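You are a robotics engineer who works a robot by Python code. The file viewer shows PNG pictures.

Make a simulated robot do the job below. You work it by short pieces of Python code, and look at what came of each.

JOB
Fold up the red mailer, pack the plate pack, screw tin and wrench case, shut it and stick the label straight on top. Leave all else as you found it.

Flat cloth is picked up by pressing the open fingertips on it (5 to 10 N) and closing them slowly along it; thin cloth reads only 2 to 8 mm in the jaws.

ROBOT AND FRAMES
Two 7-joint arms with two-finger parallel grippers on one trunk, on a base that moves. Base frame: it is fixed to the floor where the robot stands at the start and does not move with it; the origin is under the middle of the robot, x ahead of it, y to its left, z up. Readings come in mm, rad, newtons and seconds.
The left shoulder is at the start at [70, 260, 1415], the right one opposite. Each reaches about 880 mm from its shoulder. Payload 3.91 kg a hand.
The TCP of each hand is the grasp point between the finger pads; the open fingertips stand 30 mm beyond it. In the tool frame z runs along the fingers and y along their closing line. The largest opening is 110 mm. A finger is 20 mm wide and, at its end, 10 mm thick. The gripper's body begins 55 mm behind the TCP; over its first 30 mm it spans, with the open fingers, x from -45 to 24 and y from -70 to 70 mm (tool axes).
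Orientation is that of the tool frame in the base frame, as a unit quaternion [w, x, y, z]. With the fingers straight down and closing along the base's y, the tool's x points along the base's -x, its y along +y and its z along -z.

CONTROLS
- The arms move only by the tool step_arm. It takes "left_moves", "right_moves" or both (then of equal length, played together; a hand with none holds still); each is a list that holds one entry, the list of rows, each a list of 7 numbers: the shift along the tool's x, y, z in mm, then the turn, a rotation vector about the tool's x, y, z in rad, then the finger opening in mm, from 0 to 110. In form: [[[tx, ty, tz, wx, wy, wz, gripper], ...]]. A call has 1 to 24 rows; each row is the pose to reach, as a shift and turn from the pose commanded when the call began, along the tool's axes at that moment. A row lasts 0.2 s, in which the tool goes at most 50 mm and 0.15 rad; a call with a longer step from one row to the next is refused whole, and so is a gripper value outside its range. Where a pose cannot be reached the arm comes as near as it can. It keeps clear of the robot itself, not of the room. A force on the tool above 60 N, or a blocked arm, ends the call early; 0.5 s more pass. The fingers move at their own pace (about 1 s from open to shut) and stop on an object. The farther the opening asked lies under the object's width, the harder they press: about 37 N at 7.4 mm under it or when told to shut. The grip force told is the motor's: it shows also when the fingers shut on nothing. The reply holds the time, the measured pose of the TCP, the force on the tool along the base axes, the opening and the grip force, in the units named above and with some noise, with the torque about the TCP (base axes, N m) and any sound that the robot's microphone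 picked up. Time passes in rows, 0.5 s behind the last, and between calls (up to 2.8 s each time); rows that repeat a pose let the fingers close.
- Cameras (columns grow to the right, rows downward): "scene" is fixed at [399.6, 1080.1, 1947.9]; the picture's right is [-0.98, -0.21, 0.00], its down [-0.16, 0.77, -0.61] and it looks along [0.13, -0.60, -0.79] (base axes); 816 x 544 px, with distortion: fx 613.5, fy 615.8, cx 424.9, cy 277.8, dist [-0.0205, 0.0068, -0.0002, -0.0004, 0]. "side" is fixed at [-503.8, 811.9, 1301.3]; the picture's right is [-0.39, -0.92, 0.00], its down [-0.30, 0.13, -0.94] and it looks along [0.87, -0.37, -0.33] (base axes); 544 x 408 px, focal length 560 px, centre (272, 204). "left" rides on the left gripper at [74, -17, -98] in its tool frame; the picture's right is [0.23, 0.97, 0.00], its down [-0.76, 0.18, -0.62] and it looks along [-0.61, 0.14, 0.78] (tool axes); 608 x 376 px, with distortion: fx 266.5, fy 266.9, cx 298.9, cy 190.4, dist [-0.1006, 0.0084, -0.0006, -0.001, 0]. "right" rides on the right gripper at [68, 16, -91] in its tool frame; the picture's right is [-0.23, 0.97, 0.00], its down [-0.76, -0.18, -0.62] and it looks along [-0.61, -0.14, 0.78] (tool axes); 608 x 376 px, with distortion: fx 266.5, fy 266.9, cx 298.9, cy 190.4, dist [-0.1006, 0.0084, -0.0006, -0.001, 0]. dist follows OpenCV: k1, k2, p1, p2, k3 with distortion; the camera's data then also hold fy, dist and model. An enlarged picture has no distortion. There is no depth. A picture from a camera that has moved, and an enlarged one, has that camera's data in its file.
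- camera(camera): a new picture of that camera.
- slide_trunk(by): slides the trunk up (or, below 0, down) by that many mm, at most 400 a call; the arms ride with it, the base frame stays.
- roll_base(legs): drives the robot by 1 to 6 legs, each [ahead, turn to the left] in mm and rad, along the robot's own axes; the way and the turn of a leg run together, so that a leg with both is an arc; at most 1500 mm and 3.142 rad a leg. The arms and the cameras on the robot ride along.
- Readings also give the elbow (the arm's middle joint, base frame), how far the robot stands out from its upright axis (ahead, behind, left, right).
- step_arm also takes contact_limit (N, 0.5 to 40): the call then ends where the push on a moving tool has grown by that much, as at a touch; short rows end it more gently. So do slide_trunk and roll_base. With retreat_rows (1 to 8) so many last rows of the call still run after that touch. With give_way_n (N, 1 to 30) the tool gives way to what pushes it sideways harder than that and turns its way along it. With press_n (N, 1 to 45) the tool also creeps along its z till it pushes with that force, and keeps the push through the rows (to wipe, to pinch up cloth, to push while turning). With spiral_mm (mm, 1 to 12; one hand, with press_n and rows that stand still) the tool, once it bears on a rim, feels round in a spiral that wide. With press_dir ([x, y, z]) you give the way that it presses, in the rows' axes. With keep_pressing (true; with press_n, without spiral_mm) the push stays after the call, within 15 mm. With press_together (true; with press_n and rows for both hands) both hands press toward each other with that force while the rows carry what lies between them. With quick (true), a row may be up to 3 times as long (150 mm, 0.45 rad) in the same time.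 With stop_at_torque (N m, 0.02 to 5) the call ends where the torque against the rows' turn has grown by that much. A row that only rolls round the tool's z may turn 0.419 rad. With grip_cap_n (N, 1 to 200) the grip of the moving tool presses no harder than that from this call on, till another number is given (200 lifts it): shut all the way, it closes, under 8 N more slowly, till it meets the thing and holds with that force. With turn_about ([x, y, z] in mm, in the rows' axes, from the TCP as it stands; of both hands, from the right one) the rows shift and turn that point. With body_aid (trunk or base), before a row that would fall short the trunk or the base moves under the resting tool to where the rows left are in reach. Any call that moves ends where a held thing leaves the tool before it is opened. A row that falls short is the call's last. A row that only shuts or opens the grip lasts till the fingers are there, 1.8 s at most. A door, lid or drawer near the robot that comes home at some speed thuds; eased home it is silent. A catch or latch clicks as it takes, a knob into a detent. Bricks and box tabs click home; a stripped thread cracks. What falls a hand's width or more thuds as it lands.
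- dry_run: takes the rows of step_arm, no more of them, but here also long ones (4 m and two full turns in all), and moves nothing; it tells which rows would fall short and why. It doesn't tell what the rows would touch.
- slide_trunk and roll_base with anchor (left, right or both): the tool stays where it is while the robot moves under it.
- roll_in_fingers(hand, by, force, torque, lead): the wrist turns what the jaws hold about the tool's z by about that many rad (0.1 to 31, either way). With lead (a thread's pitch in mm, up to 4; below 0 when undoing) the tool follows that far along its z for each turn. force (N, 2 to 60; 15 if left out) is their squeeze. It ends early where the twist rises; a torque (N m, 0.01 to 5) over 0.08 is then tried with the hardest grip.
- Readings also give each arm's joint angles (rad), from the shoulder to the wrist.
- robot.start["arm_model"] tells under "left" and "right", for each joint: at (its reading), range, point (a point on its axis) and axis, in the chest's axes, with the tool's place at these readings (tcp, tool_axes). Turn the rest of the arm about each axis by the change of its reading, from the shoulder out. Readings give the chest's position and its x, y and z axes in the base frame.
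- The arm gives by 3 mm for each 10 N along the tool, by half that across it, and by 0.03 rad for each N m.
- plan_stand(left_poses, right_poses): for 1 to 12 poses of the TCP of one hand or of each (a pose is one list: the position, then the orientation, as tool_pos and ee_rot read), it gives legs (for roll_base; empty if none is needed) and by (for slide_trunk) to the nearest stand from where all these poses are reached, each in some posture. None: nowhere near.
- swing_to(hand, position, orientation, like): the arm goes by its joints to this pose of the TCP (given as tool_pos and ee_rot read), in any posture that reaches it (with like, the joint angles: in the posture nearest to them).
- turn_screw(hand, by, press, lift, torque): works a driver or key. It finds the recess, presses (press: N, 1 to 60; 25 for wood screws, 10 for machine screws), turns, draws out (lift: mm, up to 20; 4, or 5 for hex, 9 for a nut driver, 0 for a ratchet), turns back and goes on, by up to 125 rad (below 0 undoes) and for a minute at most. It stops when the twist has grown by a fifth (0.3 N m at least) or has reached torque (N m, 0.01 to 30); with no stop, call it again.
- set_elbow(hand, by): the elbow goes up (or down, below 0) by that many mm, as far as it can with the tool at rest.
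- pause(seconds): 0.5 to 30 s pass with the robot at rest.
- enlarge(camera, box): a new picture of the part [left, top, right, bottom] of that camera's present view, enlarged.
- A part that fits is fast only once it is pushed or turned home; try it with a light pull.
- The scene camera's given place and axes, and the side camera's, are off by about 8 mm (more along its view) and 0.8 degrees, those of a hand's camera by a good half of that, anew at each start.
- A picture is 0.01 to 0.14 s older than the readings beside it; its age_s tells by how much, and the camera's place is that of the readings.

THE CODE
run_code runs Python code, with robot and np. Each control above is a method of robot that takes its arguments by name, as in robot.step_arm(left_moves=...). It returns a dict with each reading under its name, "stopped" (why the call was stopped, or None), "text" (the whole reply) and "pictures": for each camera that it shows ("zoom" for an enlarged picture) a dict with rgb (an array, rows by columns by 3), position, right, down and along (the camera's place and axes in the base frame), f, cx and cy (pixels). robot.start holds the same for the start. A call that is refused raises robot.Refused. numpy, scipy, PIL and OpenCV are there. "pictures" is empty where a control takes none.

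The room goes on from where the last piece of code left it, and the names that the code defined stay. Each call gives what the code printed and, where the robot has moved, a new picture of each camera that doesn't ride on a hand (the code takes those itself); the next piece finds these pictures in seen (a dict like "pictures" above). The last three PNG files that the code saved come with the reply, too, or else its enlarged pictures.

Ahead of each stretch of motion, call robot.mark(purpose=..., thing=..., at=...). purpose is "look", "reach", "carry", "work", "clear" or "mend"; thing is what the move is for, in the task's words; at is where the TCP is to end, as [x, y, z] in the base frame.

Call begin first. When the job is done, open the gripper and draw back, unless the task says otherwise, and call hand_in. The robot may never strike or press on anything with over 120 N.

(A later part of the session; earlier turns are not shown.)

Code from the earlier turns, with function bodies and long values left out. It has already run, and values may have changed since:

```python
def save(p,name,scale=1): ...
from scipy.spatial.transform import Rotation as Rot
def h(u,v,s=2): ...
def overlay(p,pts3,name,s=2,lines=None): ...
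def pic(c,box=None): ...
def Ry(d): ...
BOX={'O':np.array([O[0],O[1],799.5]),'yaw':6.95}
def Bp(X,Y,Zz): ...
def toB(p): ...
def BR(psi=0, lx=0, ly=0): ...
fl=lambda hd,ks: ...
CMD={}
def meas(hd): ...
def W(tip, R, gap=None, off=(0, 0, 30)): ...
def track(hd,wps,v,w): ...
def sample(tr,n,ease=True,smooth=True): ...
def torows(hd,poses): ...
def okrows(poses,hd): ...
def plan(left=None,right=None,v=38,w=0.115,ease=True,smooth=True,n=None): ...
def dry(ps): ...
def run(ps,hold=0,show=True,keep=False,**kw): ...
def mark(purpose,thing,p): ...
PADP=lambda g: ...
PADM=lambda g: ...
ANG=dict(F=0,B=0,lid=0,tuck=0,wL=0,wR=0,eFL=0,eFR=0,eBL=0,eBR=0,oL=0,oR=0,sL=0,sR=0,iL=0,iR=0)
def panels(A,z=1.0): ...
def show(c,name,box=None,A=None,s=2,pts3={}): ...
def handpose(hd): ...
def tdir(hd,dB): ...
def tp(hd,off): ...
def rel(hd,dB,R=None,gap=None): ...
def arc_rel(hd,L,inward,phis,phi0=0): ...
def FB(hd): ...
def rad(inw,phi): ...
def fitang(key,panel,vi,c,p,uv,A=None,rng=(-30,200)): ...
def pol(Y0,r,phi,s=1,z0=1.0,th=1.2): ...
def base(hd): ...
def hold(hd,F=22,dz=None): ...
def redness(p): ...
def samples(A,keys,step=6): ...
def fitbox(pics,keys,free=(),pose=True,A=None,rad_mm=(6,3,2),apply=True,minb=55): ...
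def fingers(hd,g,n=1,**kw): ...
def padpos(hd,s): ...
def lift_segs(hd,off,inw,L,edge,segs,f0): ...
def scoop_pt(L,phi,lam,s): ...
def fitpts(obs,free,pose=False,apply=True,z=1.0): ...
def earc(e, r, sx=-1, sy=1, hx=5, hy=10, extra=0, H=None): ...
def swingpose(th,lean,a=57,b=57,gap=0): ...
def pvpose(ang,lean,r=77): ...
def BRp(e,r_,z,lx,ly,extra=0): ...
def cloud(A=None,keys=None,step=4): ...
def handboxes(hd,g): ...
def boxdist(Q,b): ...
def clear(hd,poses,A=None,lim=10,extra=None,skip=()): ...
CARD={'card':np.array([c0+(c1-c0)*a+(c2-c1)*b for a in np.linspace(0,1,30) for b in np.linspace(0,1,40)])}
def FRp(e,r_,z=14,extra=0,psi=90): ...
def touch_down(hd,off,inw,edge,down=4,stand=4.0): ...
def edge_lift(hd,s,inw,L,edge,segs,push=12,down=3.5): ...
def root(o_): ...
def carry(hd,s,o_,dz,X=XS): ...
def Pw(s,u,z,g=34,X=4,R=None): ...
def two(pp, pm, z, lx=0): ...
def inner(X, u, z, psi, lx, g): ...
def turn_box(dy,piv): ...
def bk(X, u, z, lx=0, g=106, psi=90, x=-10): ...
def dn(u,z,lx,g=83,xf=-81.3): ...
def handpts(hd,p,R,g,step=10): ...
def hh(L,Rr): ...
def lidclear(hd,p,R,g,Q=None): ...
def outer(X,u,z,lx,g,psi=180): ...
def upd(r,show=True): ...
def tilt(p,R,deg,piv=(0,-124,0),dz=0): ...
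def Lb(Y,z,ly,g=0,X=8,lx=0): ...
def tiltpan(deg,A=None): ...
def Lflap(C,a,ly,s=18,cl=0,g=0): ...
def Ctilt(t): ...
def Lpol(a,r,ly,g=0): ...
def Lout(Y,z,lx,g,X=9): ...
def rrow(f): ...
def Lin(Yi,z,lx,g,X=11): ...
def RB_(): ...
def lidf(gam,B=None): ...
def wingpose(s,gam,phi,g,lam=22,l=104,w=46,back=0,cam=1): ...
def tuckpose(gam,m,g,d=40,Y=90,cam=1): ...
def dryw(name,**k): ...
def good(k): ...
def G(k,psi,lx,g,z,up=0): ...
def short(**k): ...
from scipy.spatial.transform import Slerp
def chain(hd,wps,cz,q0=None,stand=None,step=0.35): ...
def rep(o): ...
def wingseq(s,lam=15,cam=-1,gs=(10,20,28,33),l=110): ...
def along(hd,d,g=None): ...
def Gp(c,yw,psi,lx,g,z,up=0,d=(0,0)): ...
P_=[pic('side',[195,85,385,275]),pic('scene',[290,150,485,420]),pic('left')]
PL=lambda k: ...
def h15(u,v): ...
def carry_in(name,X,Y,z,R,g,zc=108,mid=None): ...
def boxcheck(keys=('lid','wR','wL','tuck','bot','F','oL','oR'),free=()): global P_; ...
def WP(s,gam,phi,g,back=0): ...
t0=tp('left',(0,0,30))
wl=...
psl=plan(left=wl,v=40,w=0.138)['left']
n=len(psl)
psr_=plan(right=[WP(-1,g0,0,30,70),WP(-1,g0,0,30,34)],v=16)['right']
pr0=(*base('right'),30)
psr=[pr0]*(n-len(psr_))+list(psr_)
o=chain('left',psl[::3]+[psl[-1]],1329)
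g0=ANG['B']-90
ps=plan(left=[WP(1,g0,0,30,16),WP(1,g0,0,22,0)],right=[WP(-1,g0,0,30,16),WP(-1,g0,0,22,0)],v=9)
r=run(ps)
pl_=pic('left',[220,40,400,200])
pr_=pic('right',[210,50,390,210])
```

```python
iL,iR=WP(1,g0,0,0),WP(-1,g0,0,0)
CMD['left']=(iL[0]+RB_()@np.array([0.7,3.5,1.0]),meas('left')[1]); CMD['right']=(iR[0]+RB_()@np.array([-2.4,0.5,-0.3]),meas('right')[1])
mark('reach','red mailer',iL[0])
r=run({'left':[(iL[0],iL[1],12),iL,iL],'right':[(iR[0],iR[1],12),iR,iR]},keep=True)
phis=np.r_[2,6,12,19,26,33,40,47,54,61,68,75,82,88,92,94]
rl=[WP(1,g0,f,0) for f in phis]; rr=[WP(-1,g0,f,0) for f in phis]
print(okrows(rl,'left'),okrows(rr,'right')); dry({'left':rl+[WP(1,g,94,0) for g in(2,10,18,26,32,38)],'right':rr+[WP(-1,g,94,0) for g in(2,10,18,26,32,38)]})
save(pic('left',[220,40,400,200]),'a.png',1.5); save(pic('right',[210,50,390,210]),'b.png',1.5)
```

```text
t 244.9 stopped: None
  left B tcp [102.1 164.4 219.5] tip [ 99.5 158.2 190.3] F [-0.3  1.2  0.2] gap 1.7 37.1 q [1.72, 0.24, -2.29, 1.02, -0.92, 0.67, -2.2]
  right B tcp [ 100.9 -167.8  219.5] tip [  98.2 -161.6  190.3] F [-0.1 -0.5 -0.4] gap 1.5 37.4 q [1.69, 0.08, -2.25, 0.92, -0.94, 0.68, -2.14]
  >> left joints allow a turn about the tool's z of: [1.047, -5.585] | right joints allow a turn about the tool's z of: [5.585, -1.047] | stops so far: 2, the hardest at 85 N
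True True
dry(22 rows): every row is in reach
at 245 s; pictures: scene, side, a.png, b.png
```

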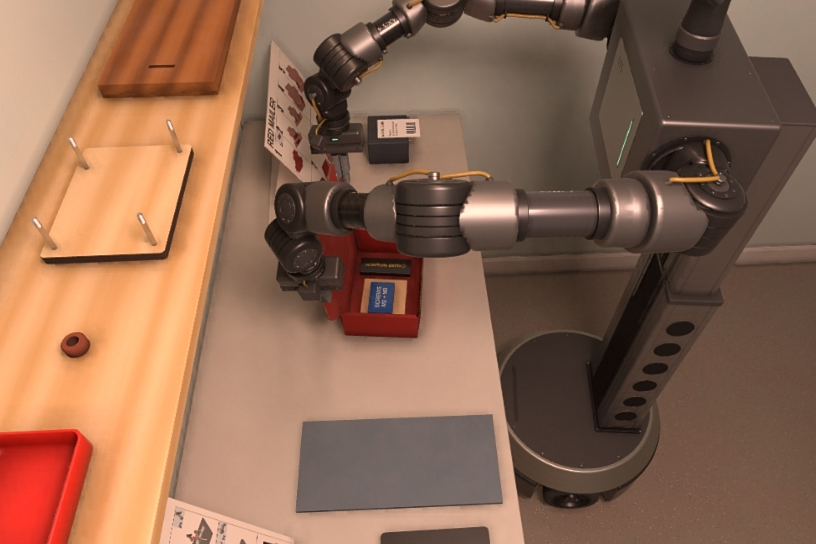

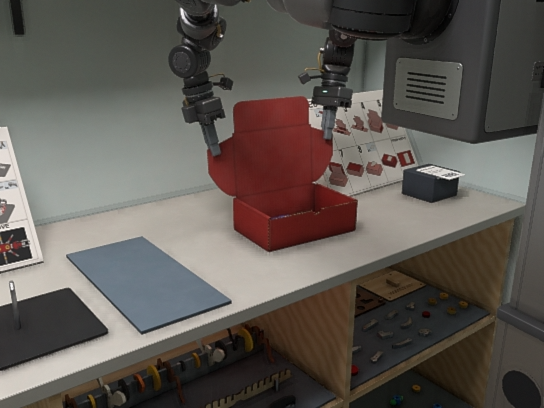

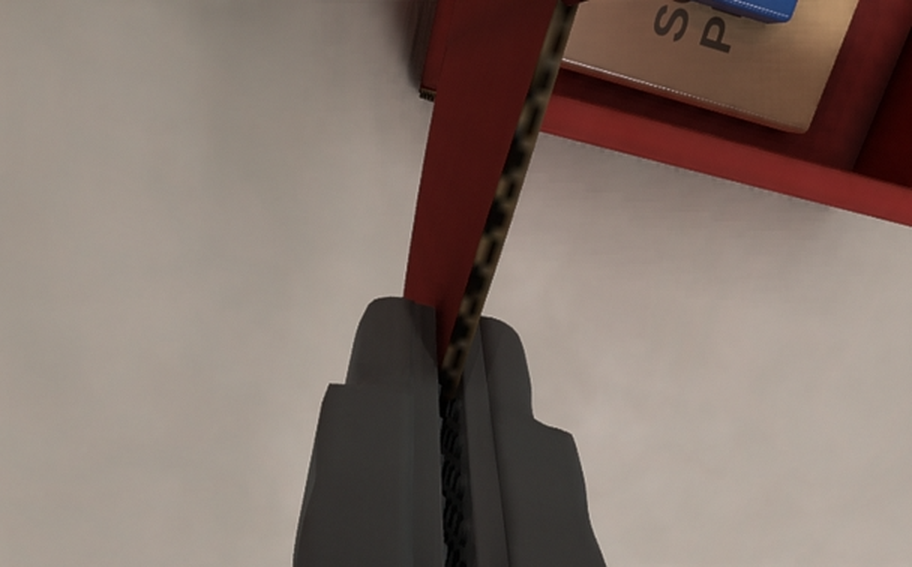

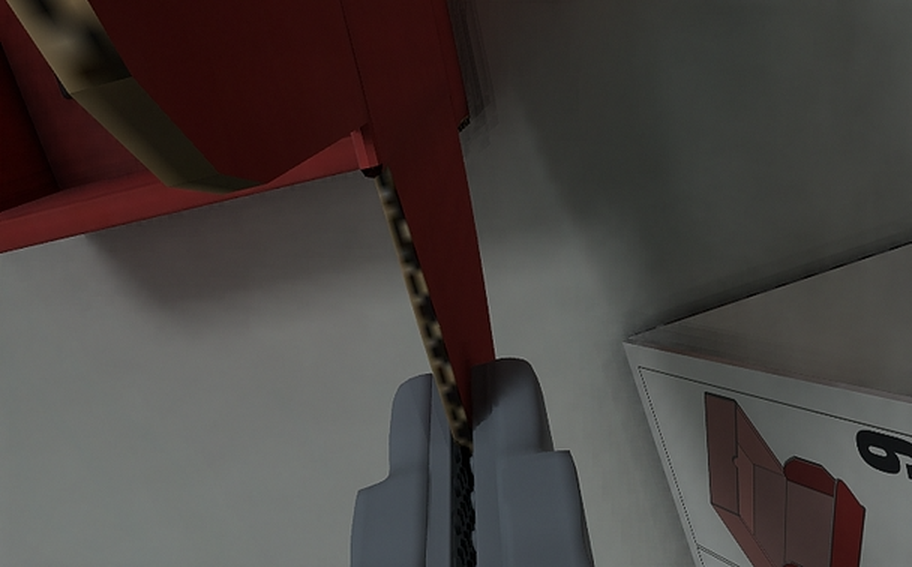

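```python
mark('work','red mailer',rl[-1][0])
r=run({'left':rl,'right':rr},keep=True,contact_limit=25)
ANG.update(wL=94,wR=94)
P_=[pic('side',[165,85,425,285]),pic('scene',[290,150,485,420]),pic('left'),pic('right')]
fitbox(P_,['bot','F','oL','oR'],free=(),rad_mm=(6,3,2),apply=True); print(BOX)
overlay(P_[0],{},'a.png',2,lines=list(panels(ANG).values())); overlay(P_[2],{},'b.png',2,lines=list(panels(ANG).values())); overlay(P_[3],{},'c.png',2,lines=list(panels(ANG).values()))
```

```text
t 249.4 stopped: None
  left B tcp [ 47.4 104.1 222.8] tip [ 50.9 104.6 193. ] F [-1.6  3.1  3.6] gap 1.7 37.2 q [1.66, 0.26, -1.9, 1.43, -1.25, 0.01, -0.32]
  right B tcp [  46.7 -109.2  223.5] tip [  50.4 -109.7  193.7] F [ 0.7 -4.8 -1.1] gap 1.5 36.9 q [1.66, 0.07, -1.92, 1.29, -1.24, 0.05, -0.26]
  >> left joints allow a turn about the tool's z of: [2.967, -3.316] | right joints allow a turn about the tool's z of: [3.316, -2.967] | stops so far: 2, the hardest at 85 N
fit dX 1.2 dY 0.3 dyaw -0.80 {} n [121, 167, 124, 48] mad 0.47
{'O': array([638. , 265. , 800.4]), 'yaw': np.float64(8.157407204310154)}
at 249 s; pictures: scene, side, a.png, b.png, c.png
```

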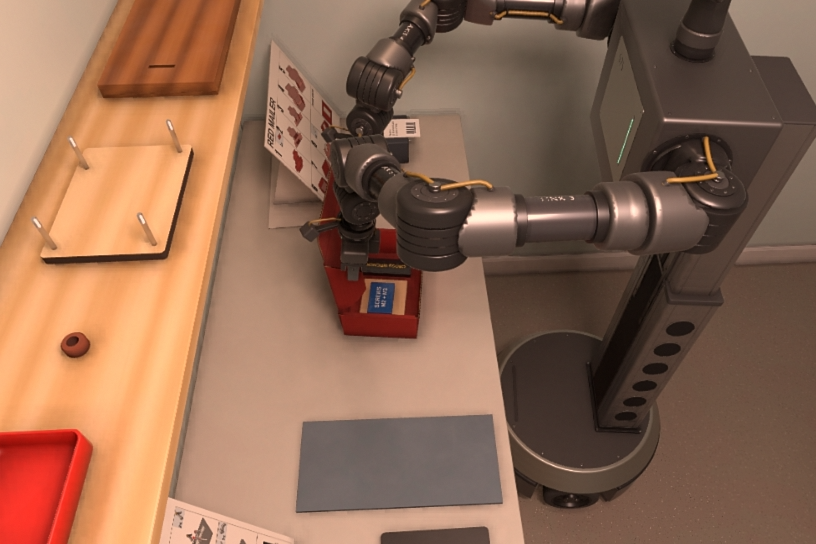

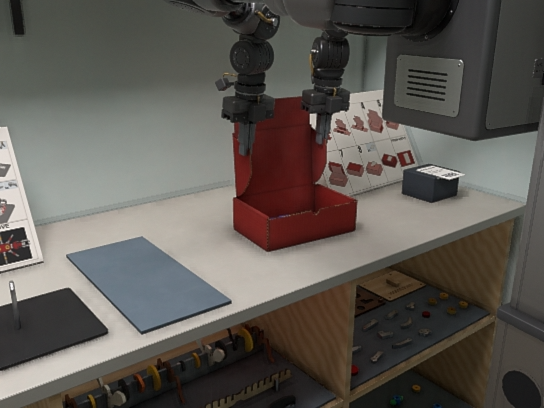

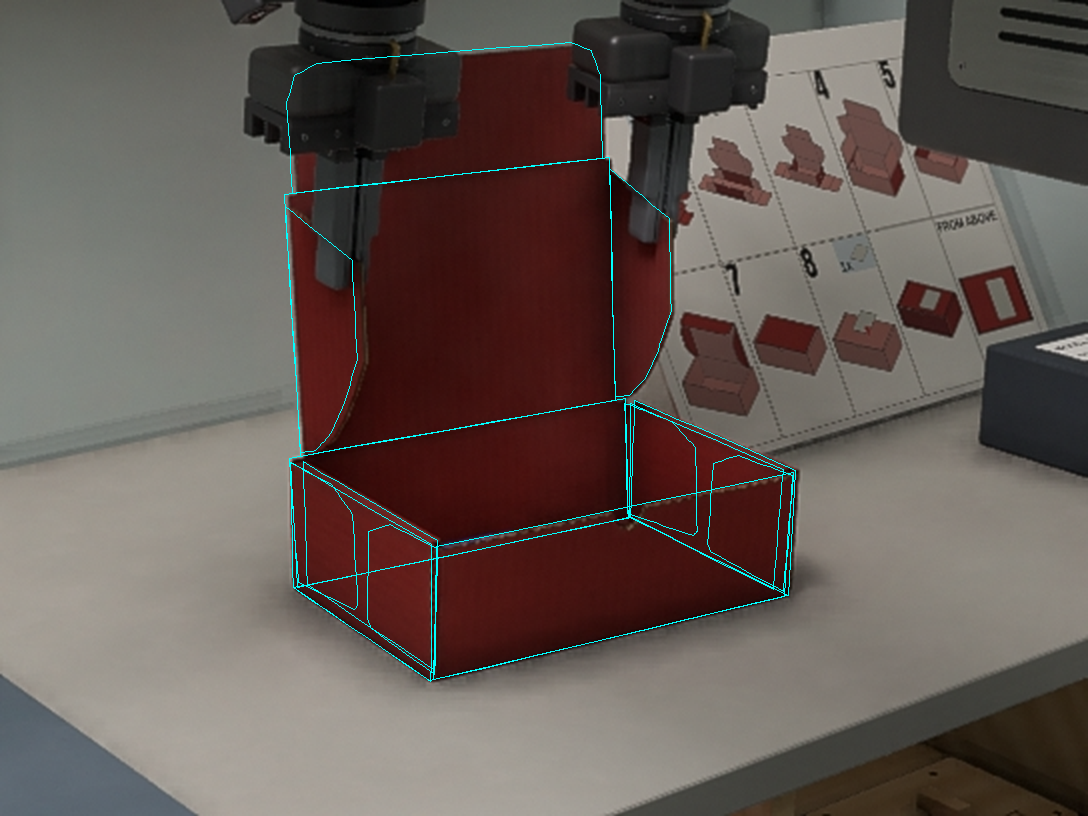

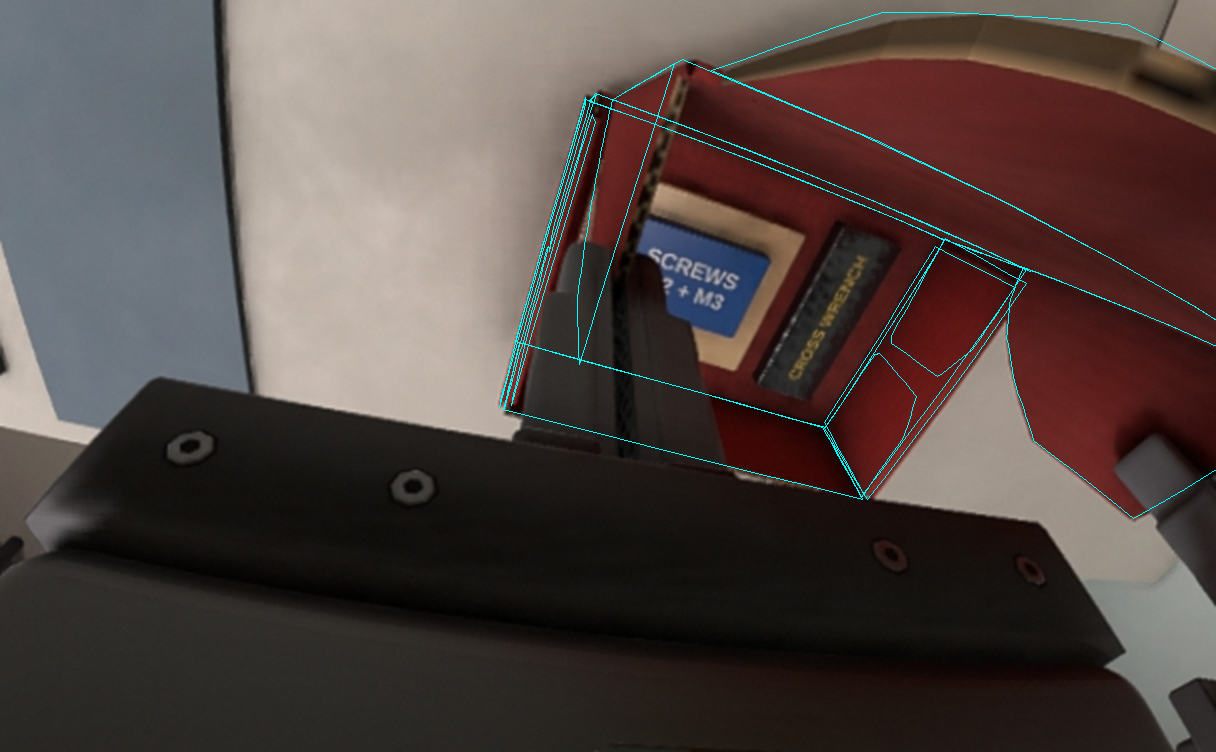

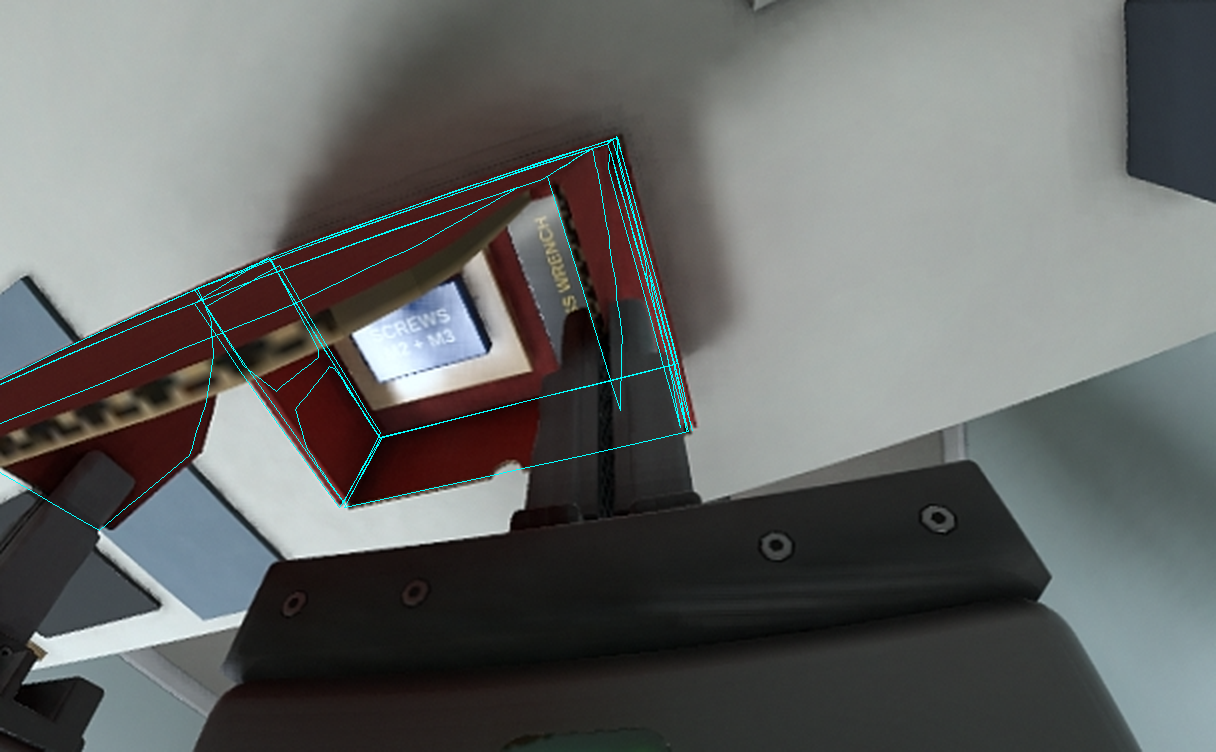

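```python
def tip_about(pose,deg,dz=0):
    H,_,_=lidf(0); c=Bp(*H); Q=RB_()@Ry(-deg)@RB_().T
    return (c+Q@(pose[0]-c)+np.array([0,0,dz]),Q@pose[1],0)
bl,br=base('left'),base('right')
degs=[2,6,11,17,23,29,35,40,43,44]
rl=[tip_about(bl,d,-2*min(1,d/15)) for d in degs]; rr=[tip_about(br,d,-2*min(1,d/15)) for d in degs]
print(toB(rl[-1][0]+30*rl[-1][1][:,2])); dry({'left':rl,'right':rr})
mark('work','red mailer',rl[-1][0])
r=run({'left':rl,'right':rr},keep=True,contact_limit=22)
ANG.update(wL=97,wR=94,lid=43)
P_=[pic('side',[205,115,385,265]),pic('scene',[290,150,485,420]),pic('left'),pic('right')]
fitbox(P_,['bot','F','oL','oR'],free=(),rad_mm=(6,3,2),apply=True); print(BOX)
overlay(P_[0],{},'a.png',2,lines=list(panels(ANG).values())); overlay(P_[2],{},'b.png',2,lines=list(panels(ANG).values())); overlay(P_[3],{},'c.png',2,lines=list(panels(ANG).values()))
```

```text
[-20.5 110.  131.4]
dry(10 rows): every row is in reach
t 254.4 stopped: None
  left B tcp [-42.  105.3 152.6] tip [-18.6 105.9 133.8] F [1.7 6.3 6.1] gap 1.7 36.6 q [1.52, 0.04, -2.36, 2.02, -1.49, -1.15, 0.88]
  right B tcp [ -39.3 -108.8  154.2] tip [ -16.  -109.3  135.3] F [-0.1 -6.6 -0.8] gap 1.5 37.7 q [1.58, -0.23, -2.41, 1.89, -1.42, -0.96, 0.94]
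  >> left joints allow a turn about the tool's z of: [3.84, -2.094] | right joints allow a turn about the tool's z of: [2.094, -3.84] | stops so far: 2, the hardest at 85 N
fit dX 3.0 dY 0.2 dyaw 0.26 {} n [103, 106, 84, 34] mad 0.51
{'O': array([640.9, 265.7, 800.4]), 'yaw': np.float64(8.419290872621348)}
at 254 s; pictures: scene, side, a.png, b.png, c.png
```

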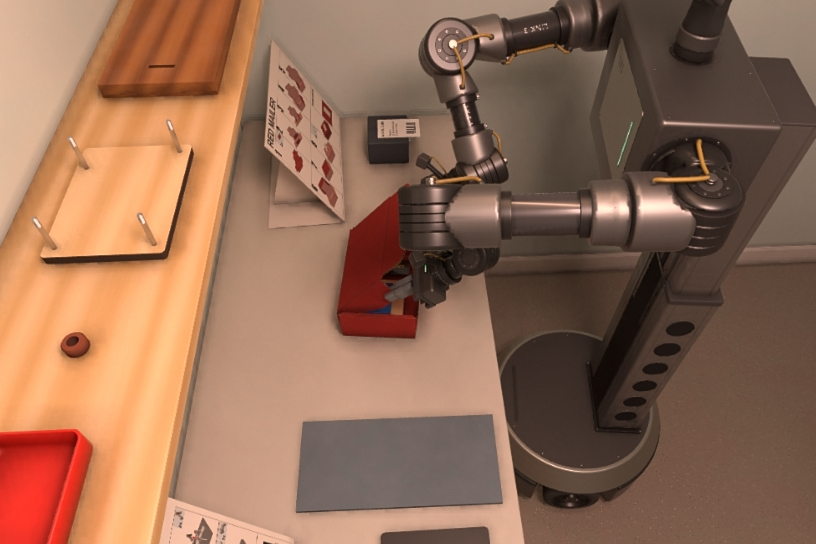

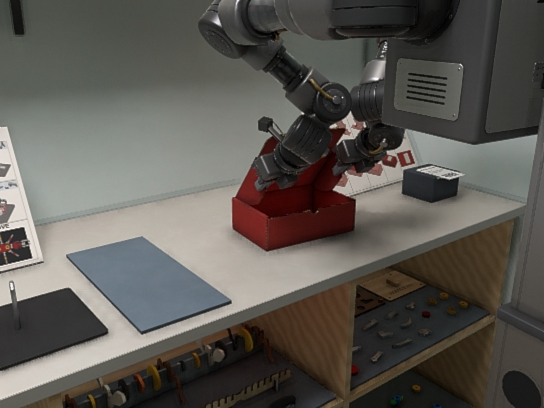

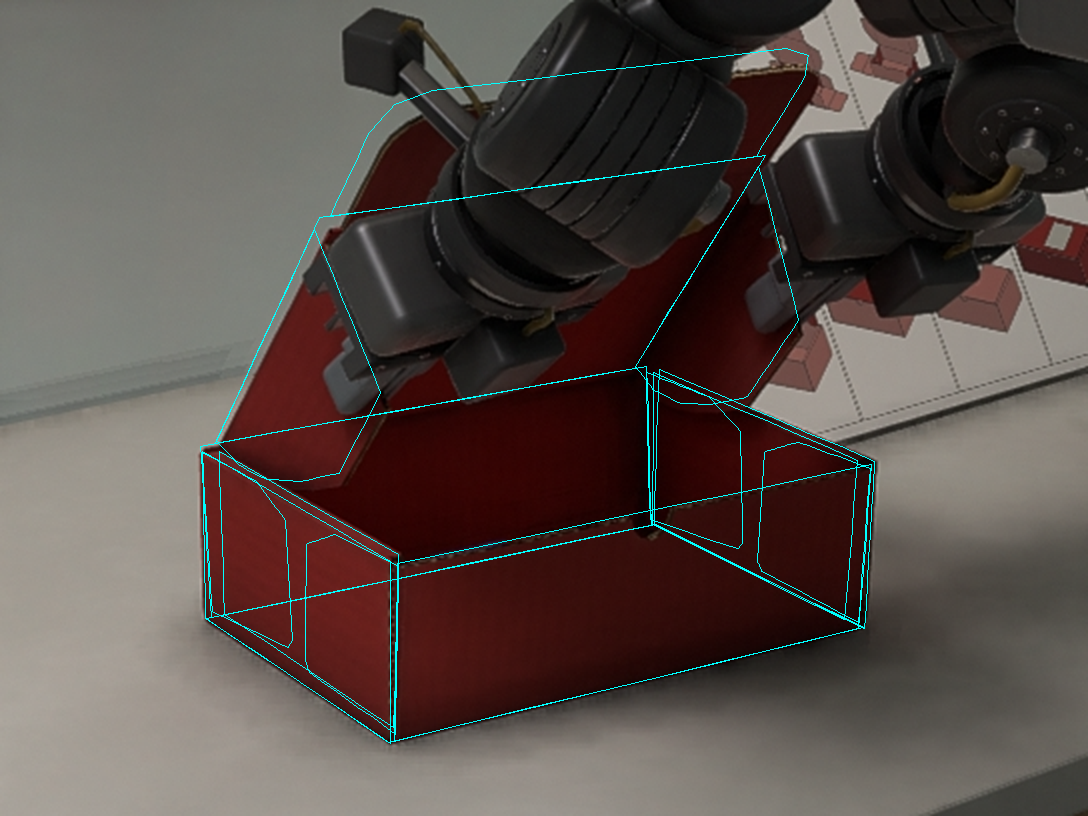

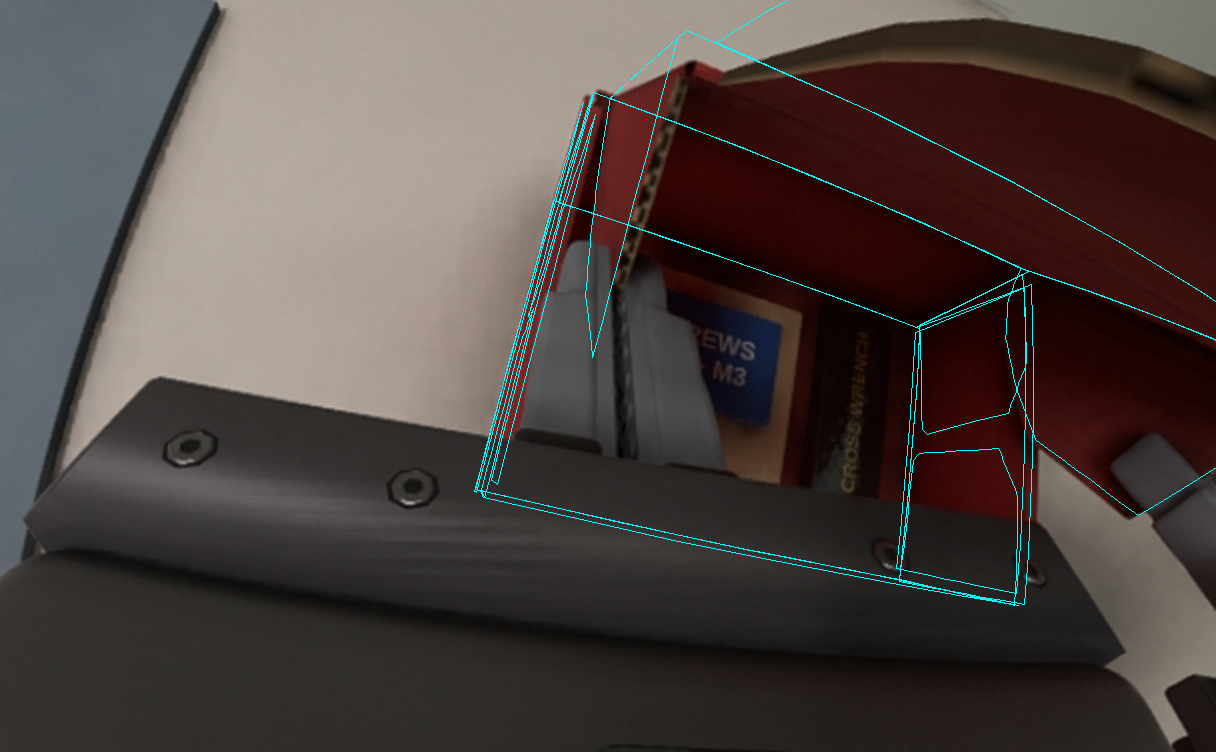

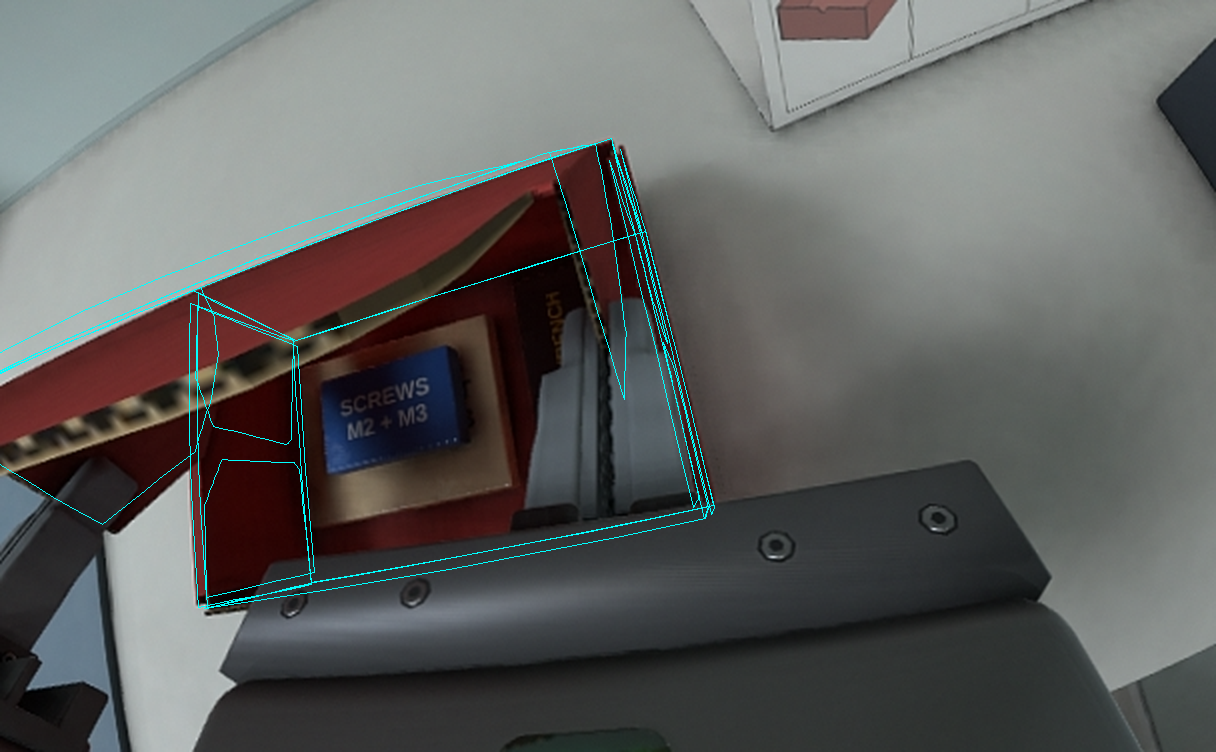

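```python
ANG.update(lid=46.5)
fitbox(P_,['lid','tuck','bot','F','oL','oR','B'],free=('B','lid'),rad_mm=(5,3,2),apply=True); print(BOX)
fitpts([(P_[2],'lid',2,h(694,64)),(P_[3],'lid',1,h(553,184)),(P_[0],'lid',2,h(330,231))],('lid',),apply=False)
gam=ANG['lid']+ANG['B']-90; print('gam',gam)
H,lh,nh=lidf(gam)
pL,RL=meas('left'); tL=tp('left',(0,0,30))
Rmid=Rot.from_matrix([RL,tuckpose(gam,0,30)[1]]); sl=Slerp([0,1],Rmid)
def TK(gam,m,g,Y=90,d=48): return tuckpose(gam,m,g,d,Y,1)
tT=toB(TK(gam,0,0)[0]+30*TK(gam,0,0)[1][:,2]); print('tuck tip target',tT)
Rv=BR(-172,-40,3)
wl=[W(tL+[0,5,0]+14*lh,RL@Ry(0),20),W(tL+[0,8,0]+36*lh+[0,0,6],BR(-178,-47,0),20),W((-45,150,200),BR(-165,-30,12),30),W((-50,185,225),BR(-145,-12,45),30),TK(gam,0,30,165),TK(gam,0,30,128)]
ps=plan(left=wl,v=36,w=0.13); print(len(ps['left'])); dry(ps)
A_=dict(ANG,wL=88,wR=88)
clear('left',ps['left'],A=A_,lim=20,extra=CARD)
print(min(hh(a,(*meas('right'),2))[0] for a in ps['left']))
print(rep(chain('left',ps['left'][::2],1329)))
overlay(P_[0],{},'a.png',2,lines=list(panels(ANG).values()))
```

```text
fit dX 0.4 dY -0.1 dyaw 0.24 {'B': np.float64(84.5), 'lid': np.float64(45.5)} n [159, 214, 130, 156] mad 0.65
{'O': array([641.3, 265.6, 800.4]), 'yaw': np.float64(8.660538363143324)}
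{'lid': 45.1}  res mm [-3.6  1.1  0.4 -0.6 -1.6 -0.8]
gam 39.98191402569245
tuck tip target [-43.2  90.  234.4]
21
dry(21 rows): left hand would fall short: row 1 (row 1: the arm would meet the other arm; short by 10.0 mm and 0.0 rad; another posture of the arm reaches the last pose; with body_aid the robot looks for a place from which the rows are in reach)
left near: fing-wL 6@0, fing-tuck 12@4
101.31943886394178
0.01 0.23 0.27 0.33 0.44 0.57 0.70 0.77 0.84 0.88 0.90  qend [0.8, 0.8, -1.1, 1.5, -0.6, 0.9, -0.0]
at 254 s; pictures: scene, side, a.png
```

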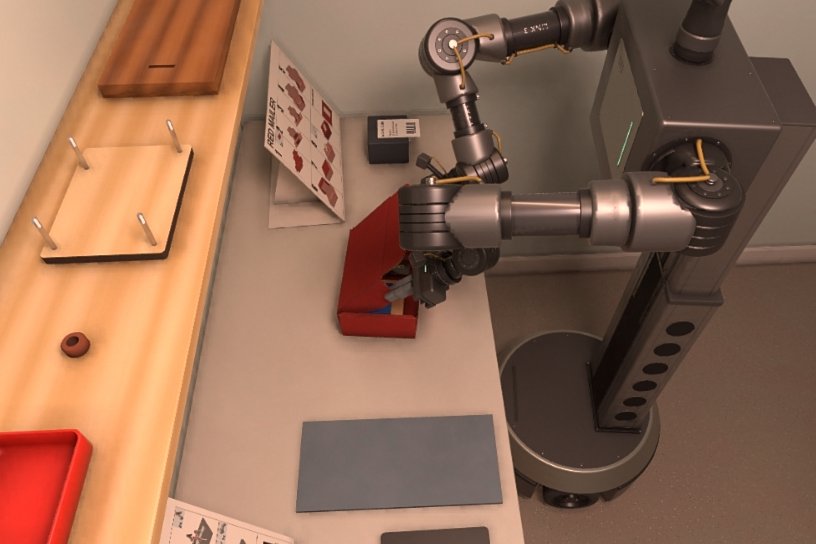

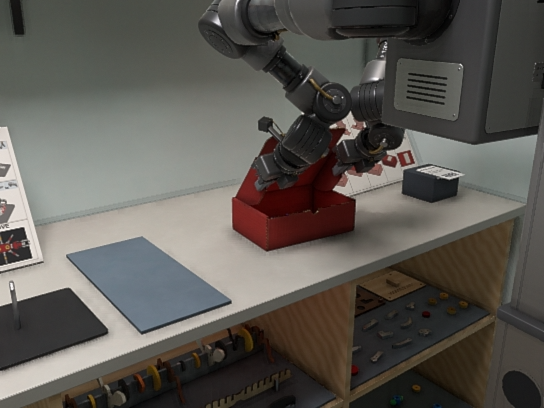

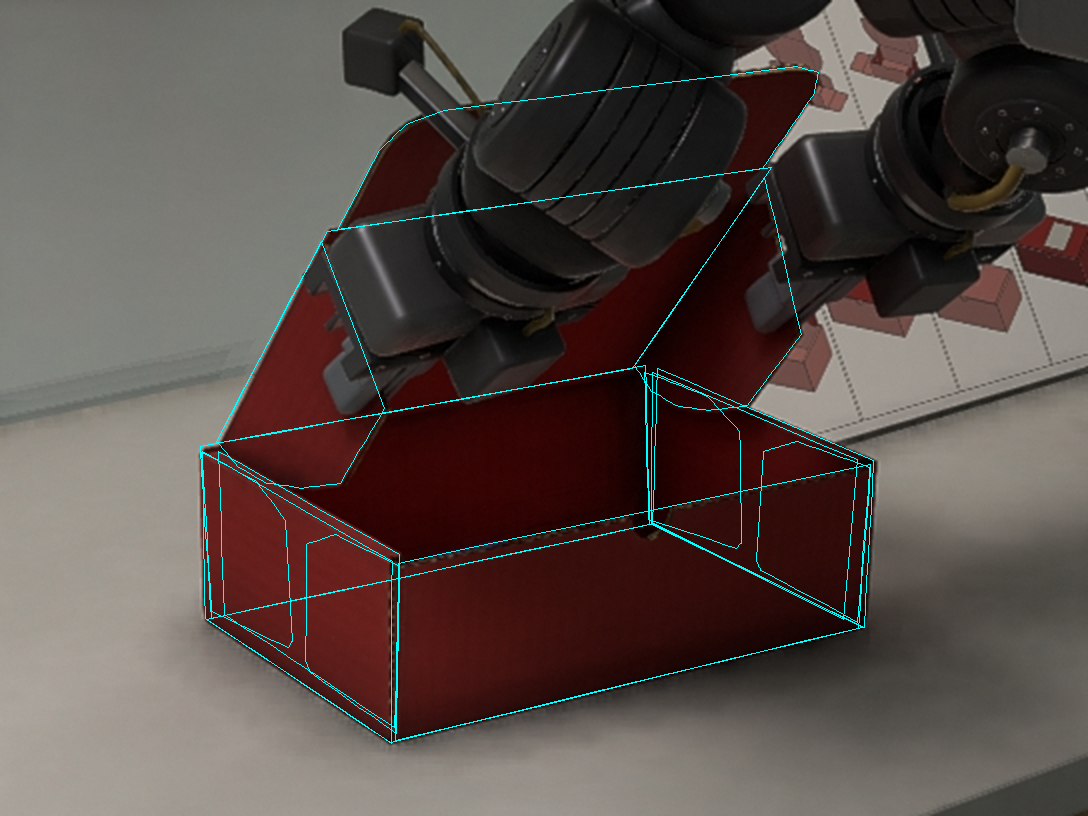

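```python
def wing_turn(pose,s,deg,g=0):
    H,lh,nh=lidf(gam); c=Bp(*(H+[0,113*s,0])); Q=Rot.from_rotvec(RB_()@lh*np.radians(deg)*s).as_matrix()
    return (c+Q@(pose[0]-c),Q@pose[1],g)
bl,br=base('left'),base('right')
t_=wing_turn(bl,1,-9); print('left tip Y',toB(bl[0]+30*bl[1][:,2])[1],'->',toB(t_[0]+30*t_[1][:,2])[1])
t_=wing_turn(br,-1,-5); print('right tip Y',toB(br[0]+30*br[1][:,2])[1],'->',toB(t_[0]+30*t_[1][:,2])[1])
rl=[wing_turn(bl,1,-4.5),wing_turn(bl,1,-9,18),wing_turn(bl,1,-9,18),wing_turn(bl,1,-9,18)]; rr=[wing_turn(br,-1,-2.5),wing_turn(br,-1,-5),wing_turn(br,-1,-5),wing_turn(br,-1,-5)]
dry({'left':rl,'right':rr})
```

```text
left tip Y 110.0657518690288 -> 118.02498090304672
right tip Y -109.22711275986697 -> -113.51785731044157
dry(4 rows): every row is in reach
at 254 s; pictures: scene, side
```

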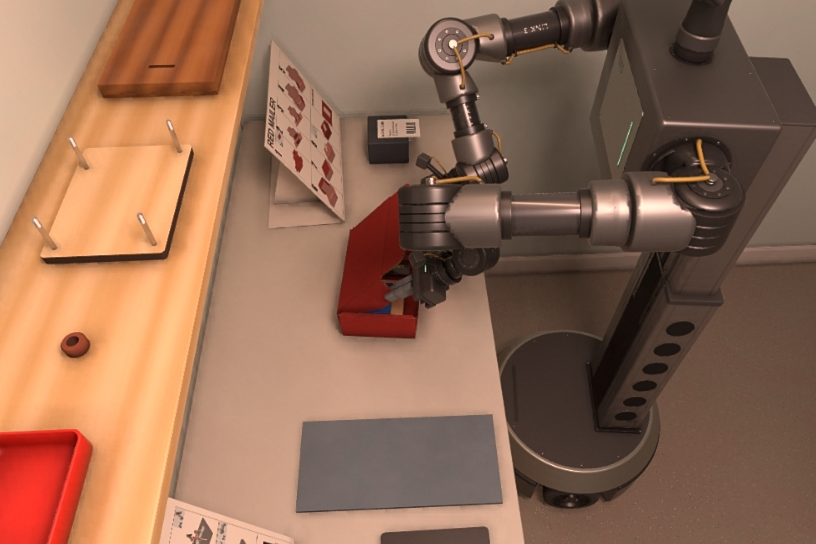

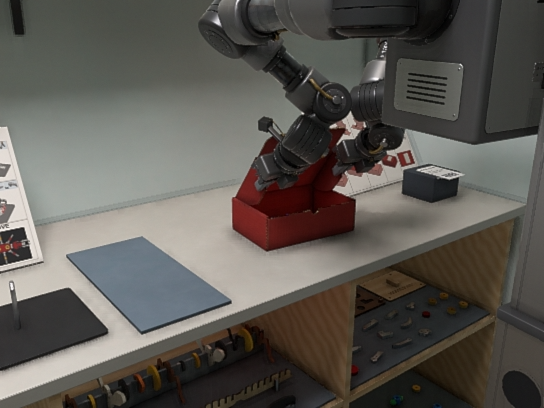

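```python
mark('clear','red mailer',rl[-1][0])
r=run({'left':rl,'right':rr},keep=True)
CMD.pop('left',None)
P_=[pic('side',[205,115,385,265]),pic('scene',[290,150,485,420]),pic('left'),pic('right')]
ANG.update(wL=88,wR=89)
fitbox(P_,['lid','tuck','bot','F','oL','oR','B'],free=('B','lid'),rad_mm=(5,3,2),apply=True); print(BOX)
gam=ANG['lid']+ANG['B']-90; H,lh,nh=lidf(gam); print('gam',gam)
pL,RL=meas('left'); tL=tp('left',(0,0,30))
print(np.degrees(Rot.from_matrix(RB_().T@RL@(RB_().T@BR(-180,-52)).T).as_rotvec()))
wl=[W(tL+[0,0.5,0]+12*lh+[0,0,3],BR(-180,-45,0),18),W(tL+[0,2,0]+34*lh+[0,0,8],BR(-178,-37,2),18),W((-45,150,200),BR(-165,-24,14),30),W((-50,185,225),BR(-145,-10,45),30),TK(gam,0,30,165),TK(gam,0,30,128)]
ps=plan(left=wl,v=36,w=0.13); print(len(ps['left'])); dry(ps)
clear('left',ps['left'],A=ANG,lim=20,extra=CARD)
overlay(P_[0],{},'a.png',2,lines=list(panels(ANG).values())); save(P_[2],'b.png',2)
```

```text
t 255.3 stopped: None
  left B tcp [-46.7 113.6 149.5] tip [-23.5 112.9 130.5] F [-0.4 -0.6 -1. ] gap 17.9 0.1 q [1.58, 0.03, -2.46, 2.06, -1.29, -1.18, 0.62]
  right B tcp [ -44.4 -111.5  153.9] tip [ -21.1 -111.6  135. ] F [ 0.2 -0.9  2.5] gap 1.5 36.3 q [1.59, -0.22, -2.42, 1.92, -1.4, -0.98, 0.85]
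  >> left joints allow a turn about the tool's z of: [3.665, -2.618] | right joints allow a turn about the tool's z of: [2.094, -3.84] | stops so far: 2, the hardest at 85 N
fit dX 0.1 dY 1.9 dyaw -0.27 {'B': np.float64(84.4), 'lid': np.float64(45.8)} n [163, 216, 83, 176] mad 0.66
{'O': array([641.1, 267.5, 800.4]), 'yaw': np.float64(8.389257691266302)}
gam 40.20060003200484
[ 2.7  1.2 -3.5]
21
dry(21 rows): every row is in reach
left near: fing-wL 5@0, fing-tuck 10@4, body-tuck 17@3, cam-tuck 19@0
at 255 s; pictures: scene, side, a.png, b.png
```

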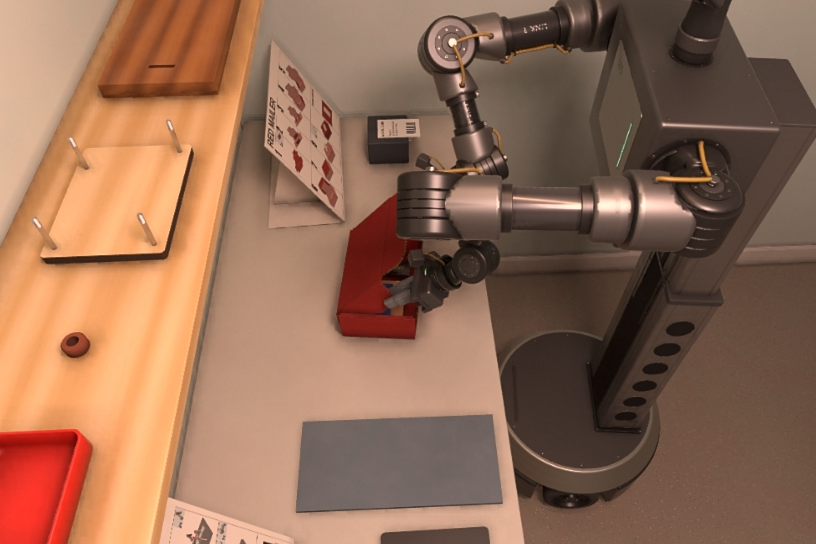

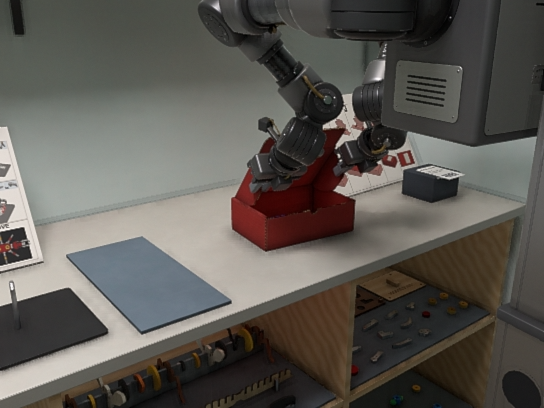

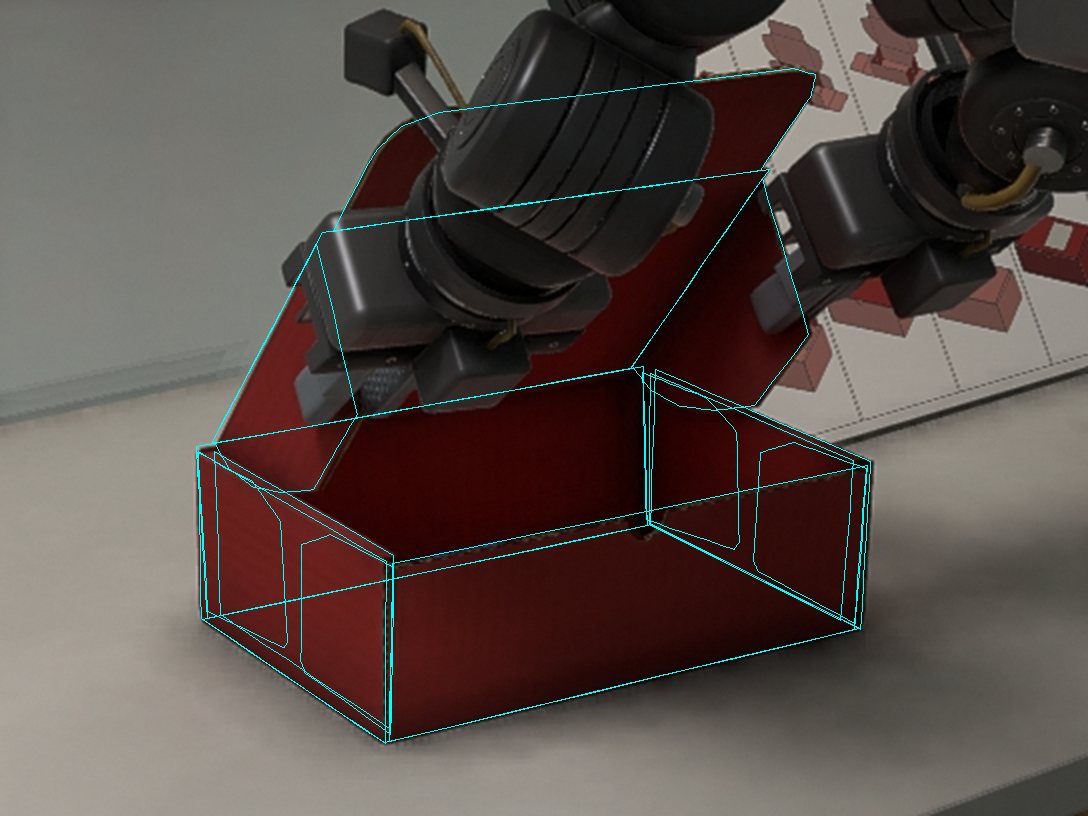

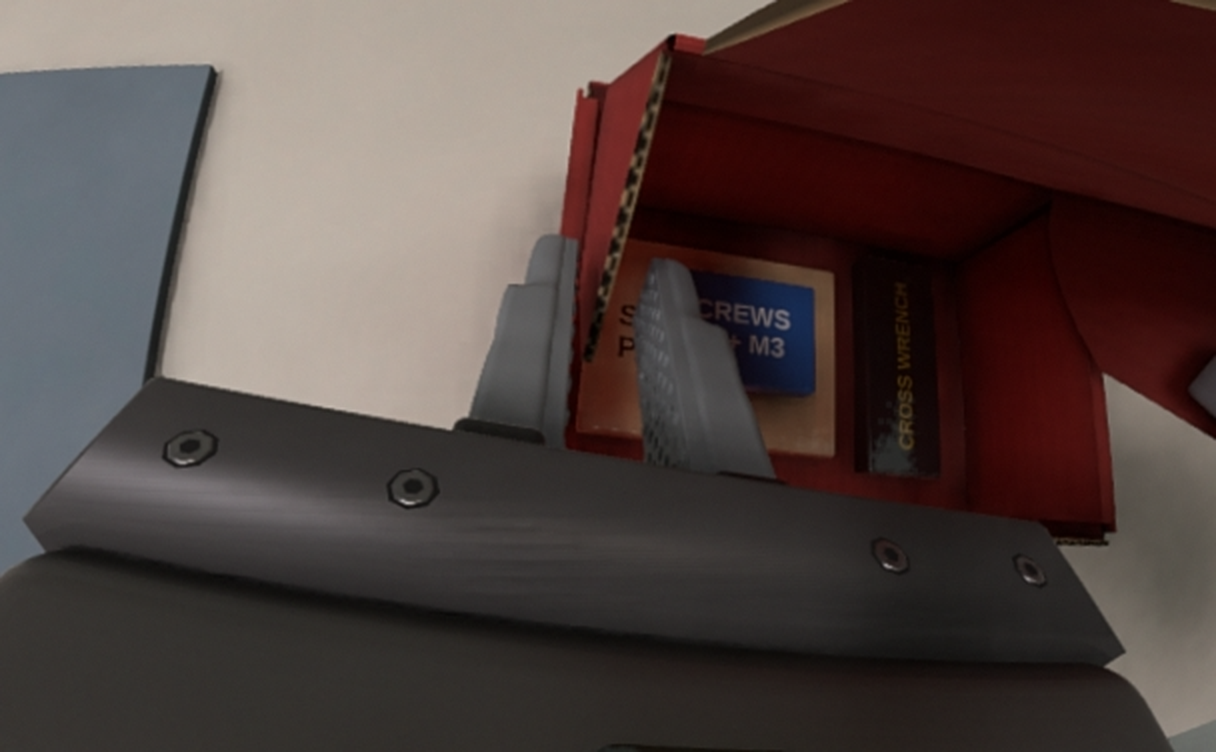

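```python
wl[2]=W((-56,158,192),BR(-165,-24,14),30); wl[3]=W((-54,188,224),BR(-145,-10,45),30)
ps=plan(left=wl,v=36,w=0.13); clear('left',ps['left'],A=ANG,lim=20,extra=CARD)
mark('reach','red mailer',TK(gam,0,0)[0])
r=run(ps)
p,R=meas('left'); t=ps['left'][-1]; print('err',RB_().T@(p-t[0]),np.degrees(Rot.from_matrix(R@t[1].T).as_rotvec()))
P_=[pic('side',[205,95,385,265]),pic('scene',[290,150,485,420]),pic('left'),pic('right')]
fitbox(P_,['lid','tuck','bot','F','oL','oR','B'],free=('B','lid'),rad_mm=(5,3,2),apply=True); print(BOX)
gam=ANG['lid']+ANG['B']-90; print('gam',gam)
overlay(P_[0],{},'a.png',2,lines=list(panels(ANG).values())); overlay(P_[2],{},'b.png',2,lines=list(panels(ANG).values()))
```

```text
left near: fing-wL 5@0, cam-tuck 19@0, body-tuck 19@3, fing-tuck 20@4
t 260.7 stopped: None
  left B tcp [-40.2 158.1 234.6] tip [-40.2 128.1 234.3] F [ 0.8 -0.2 -0.4] gap 29.8 0.0 q [0.99, 0.9, -1.57, 1.48, -0.02, 0.98, 0.28]
  right B tcp [ -44.  -113.2  153.4] tip [ -20.6 -113.2  134.6] F [-1.2  0.2  4.1] gap 1.5 36.7 q [1.57, -0.22, -2.44, 1.9, -1.39, -0.99, 0.84]
  >> left joints allow a turn about the tool's z of: [3.84, -3.491] | stops so far: 2, the hardest at 85 N
err [3.5 0.1 0.7] [ 0.5  0.2 -0. ]
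fit dX 0.9 dY 0.1 dyaw -0.17 {'B': np.float64(84.3), 'lid': np.float64(46.3)} n [218, 261, 64, 180] mad 0.72
{'O': array([642. , 267.7, 800.4]), 'yaw': np.float64(8.21432763087293)}
gam 40.65661444722187
at 261 s; pictures: scene, side, a.png, b.png
```

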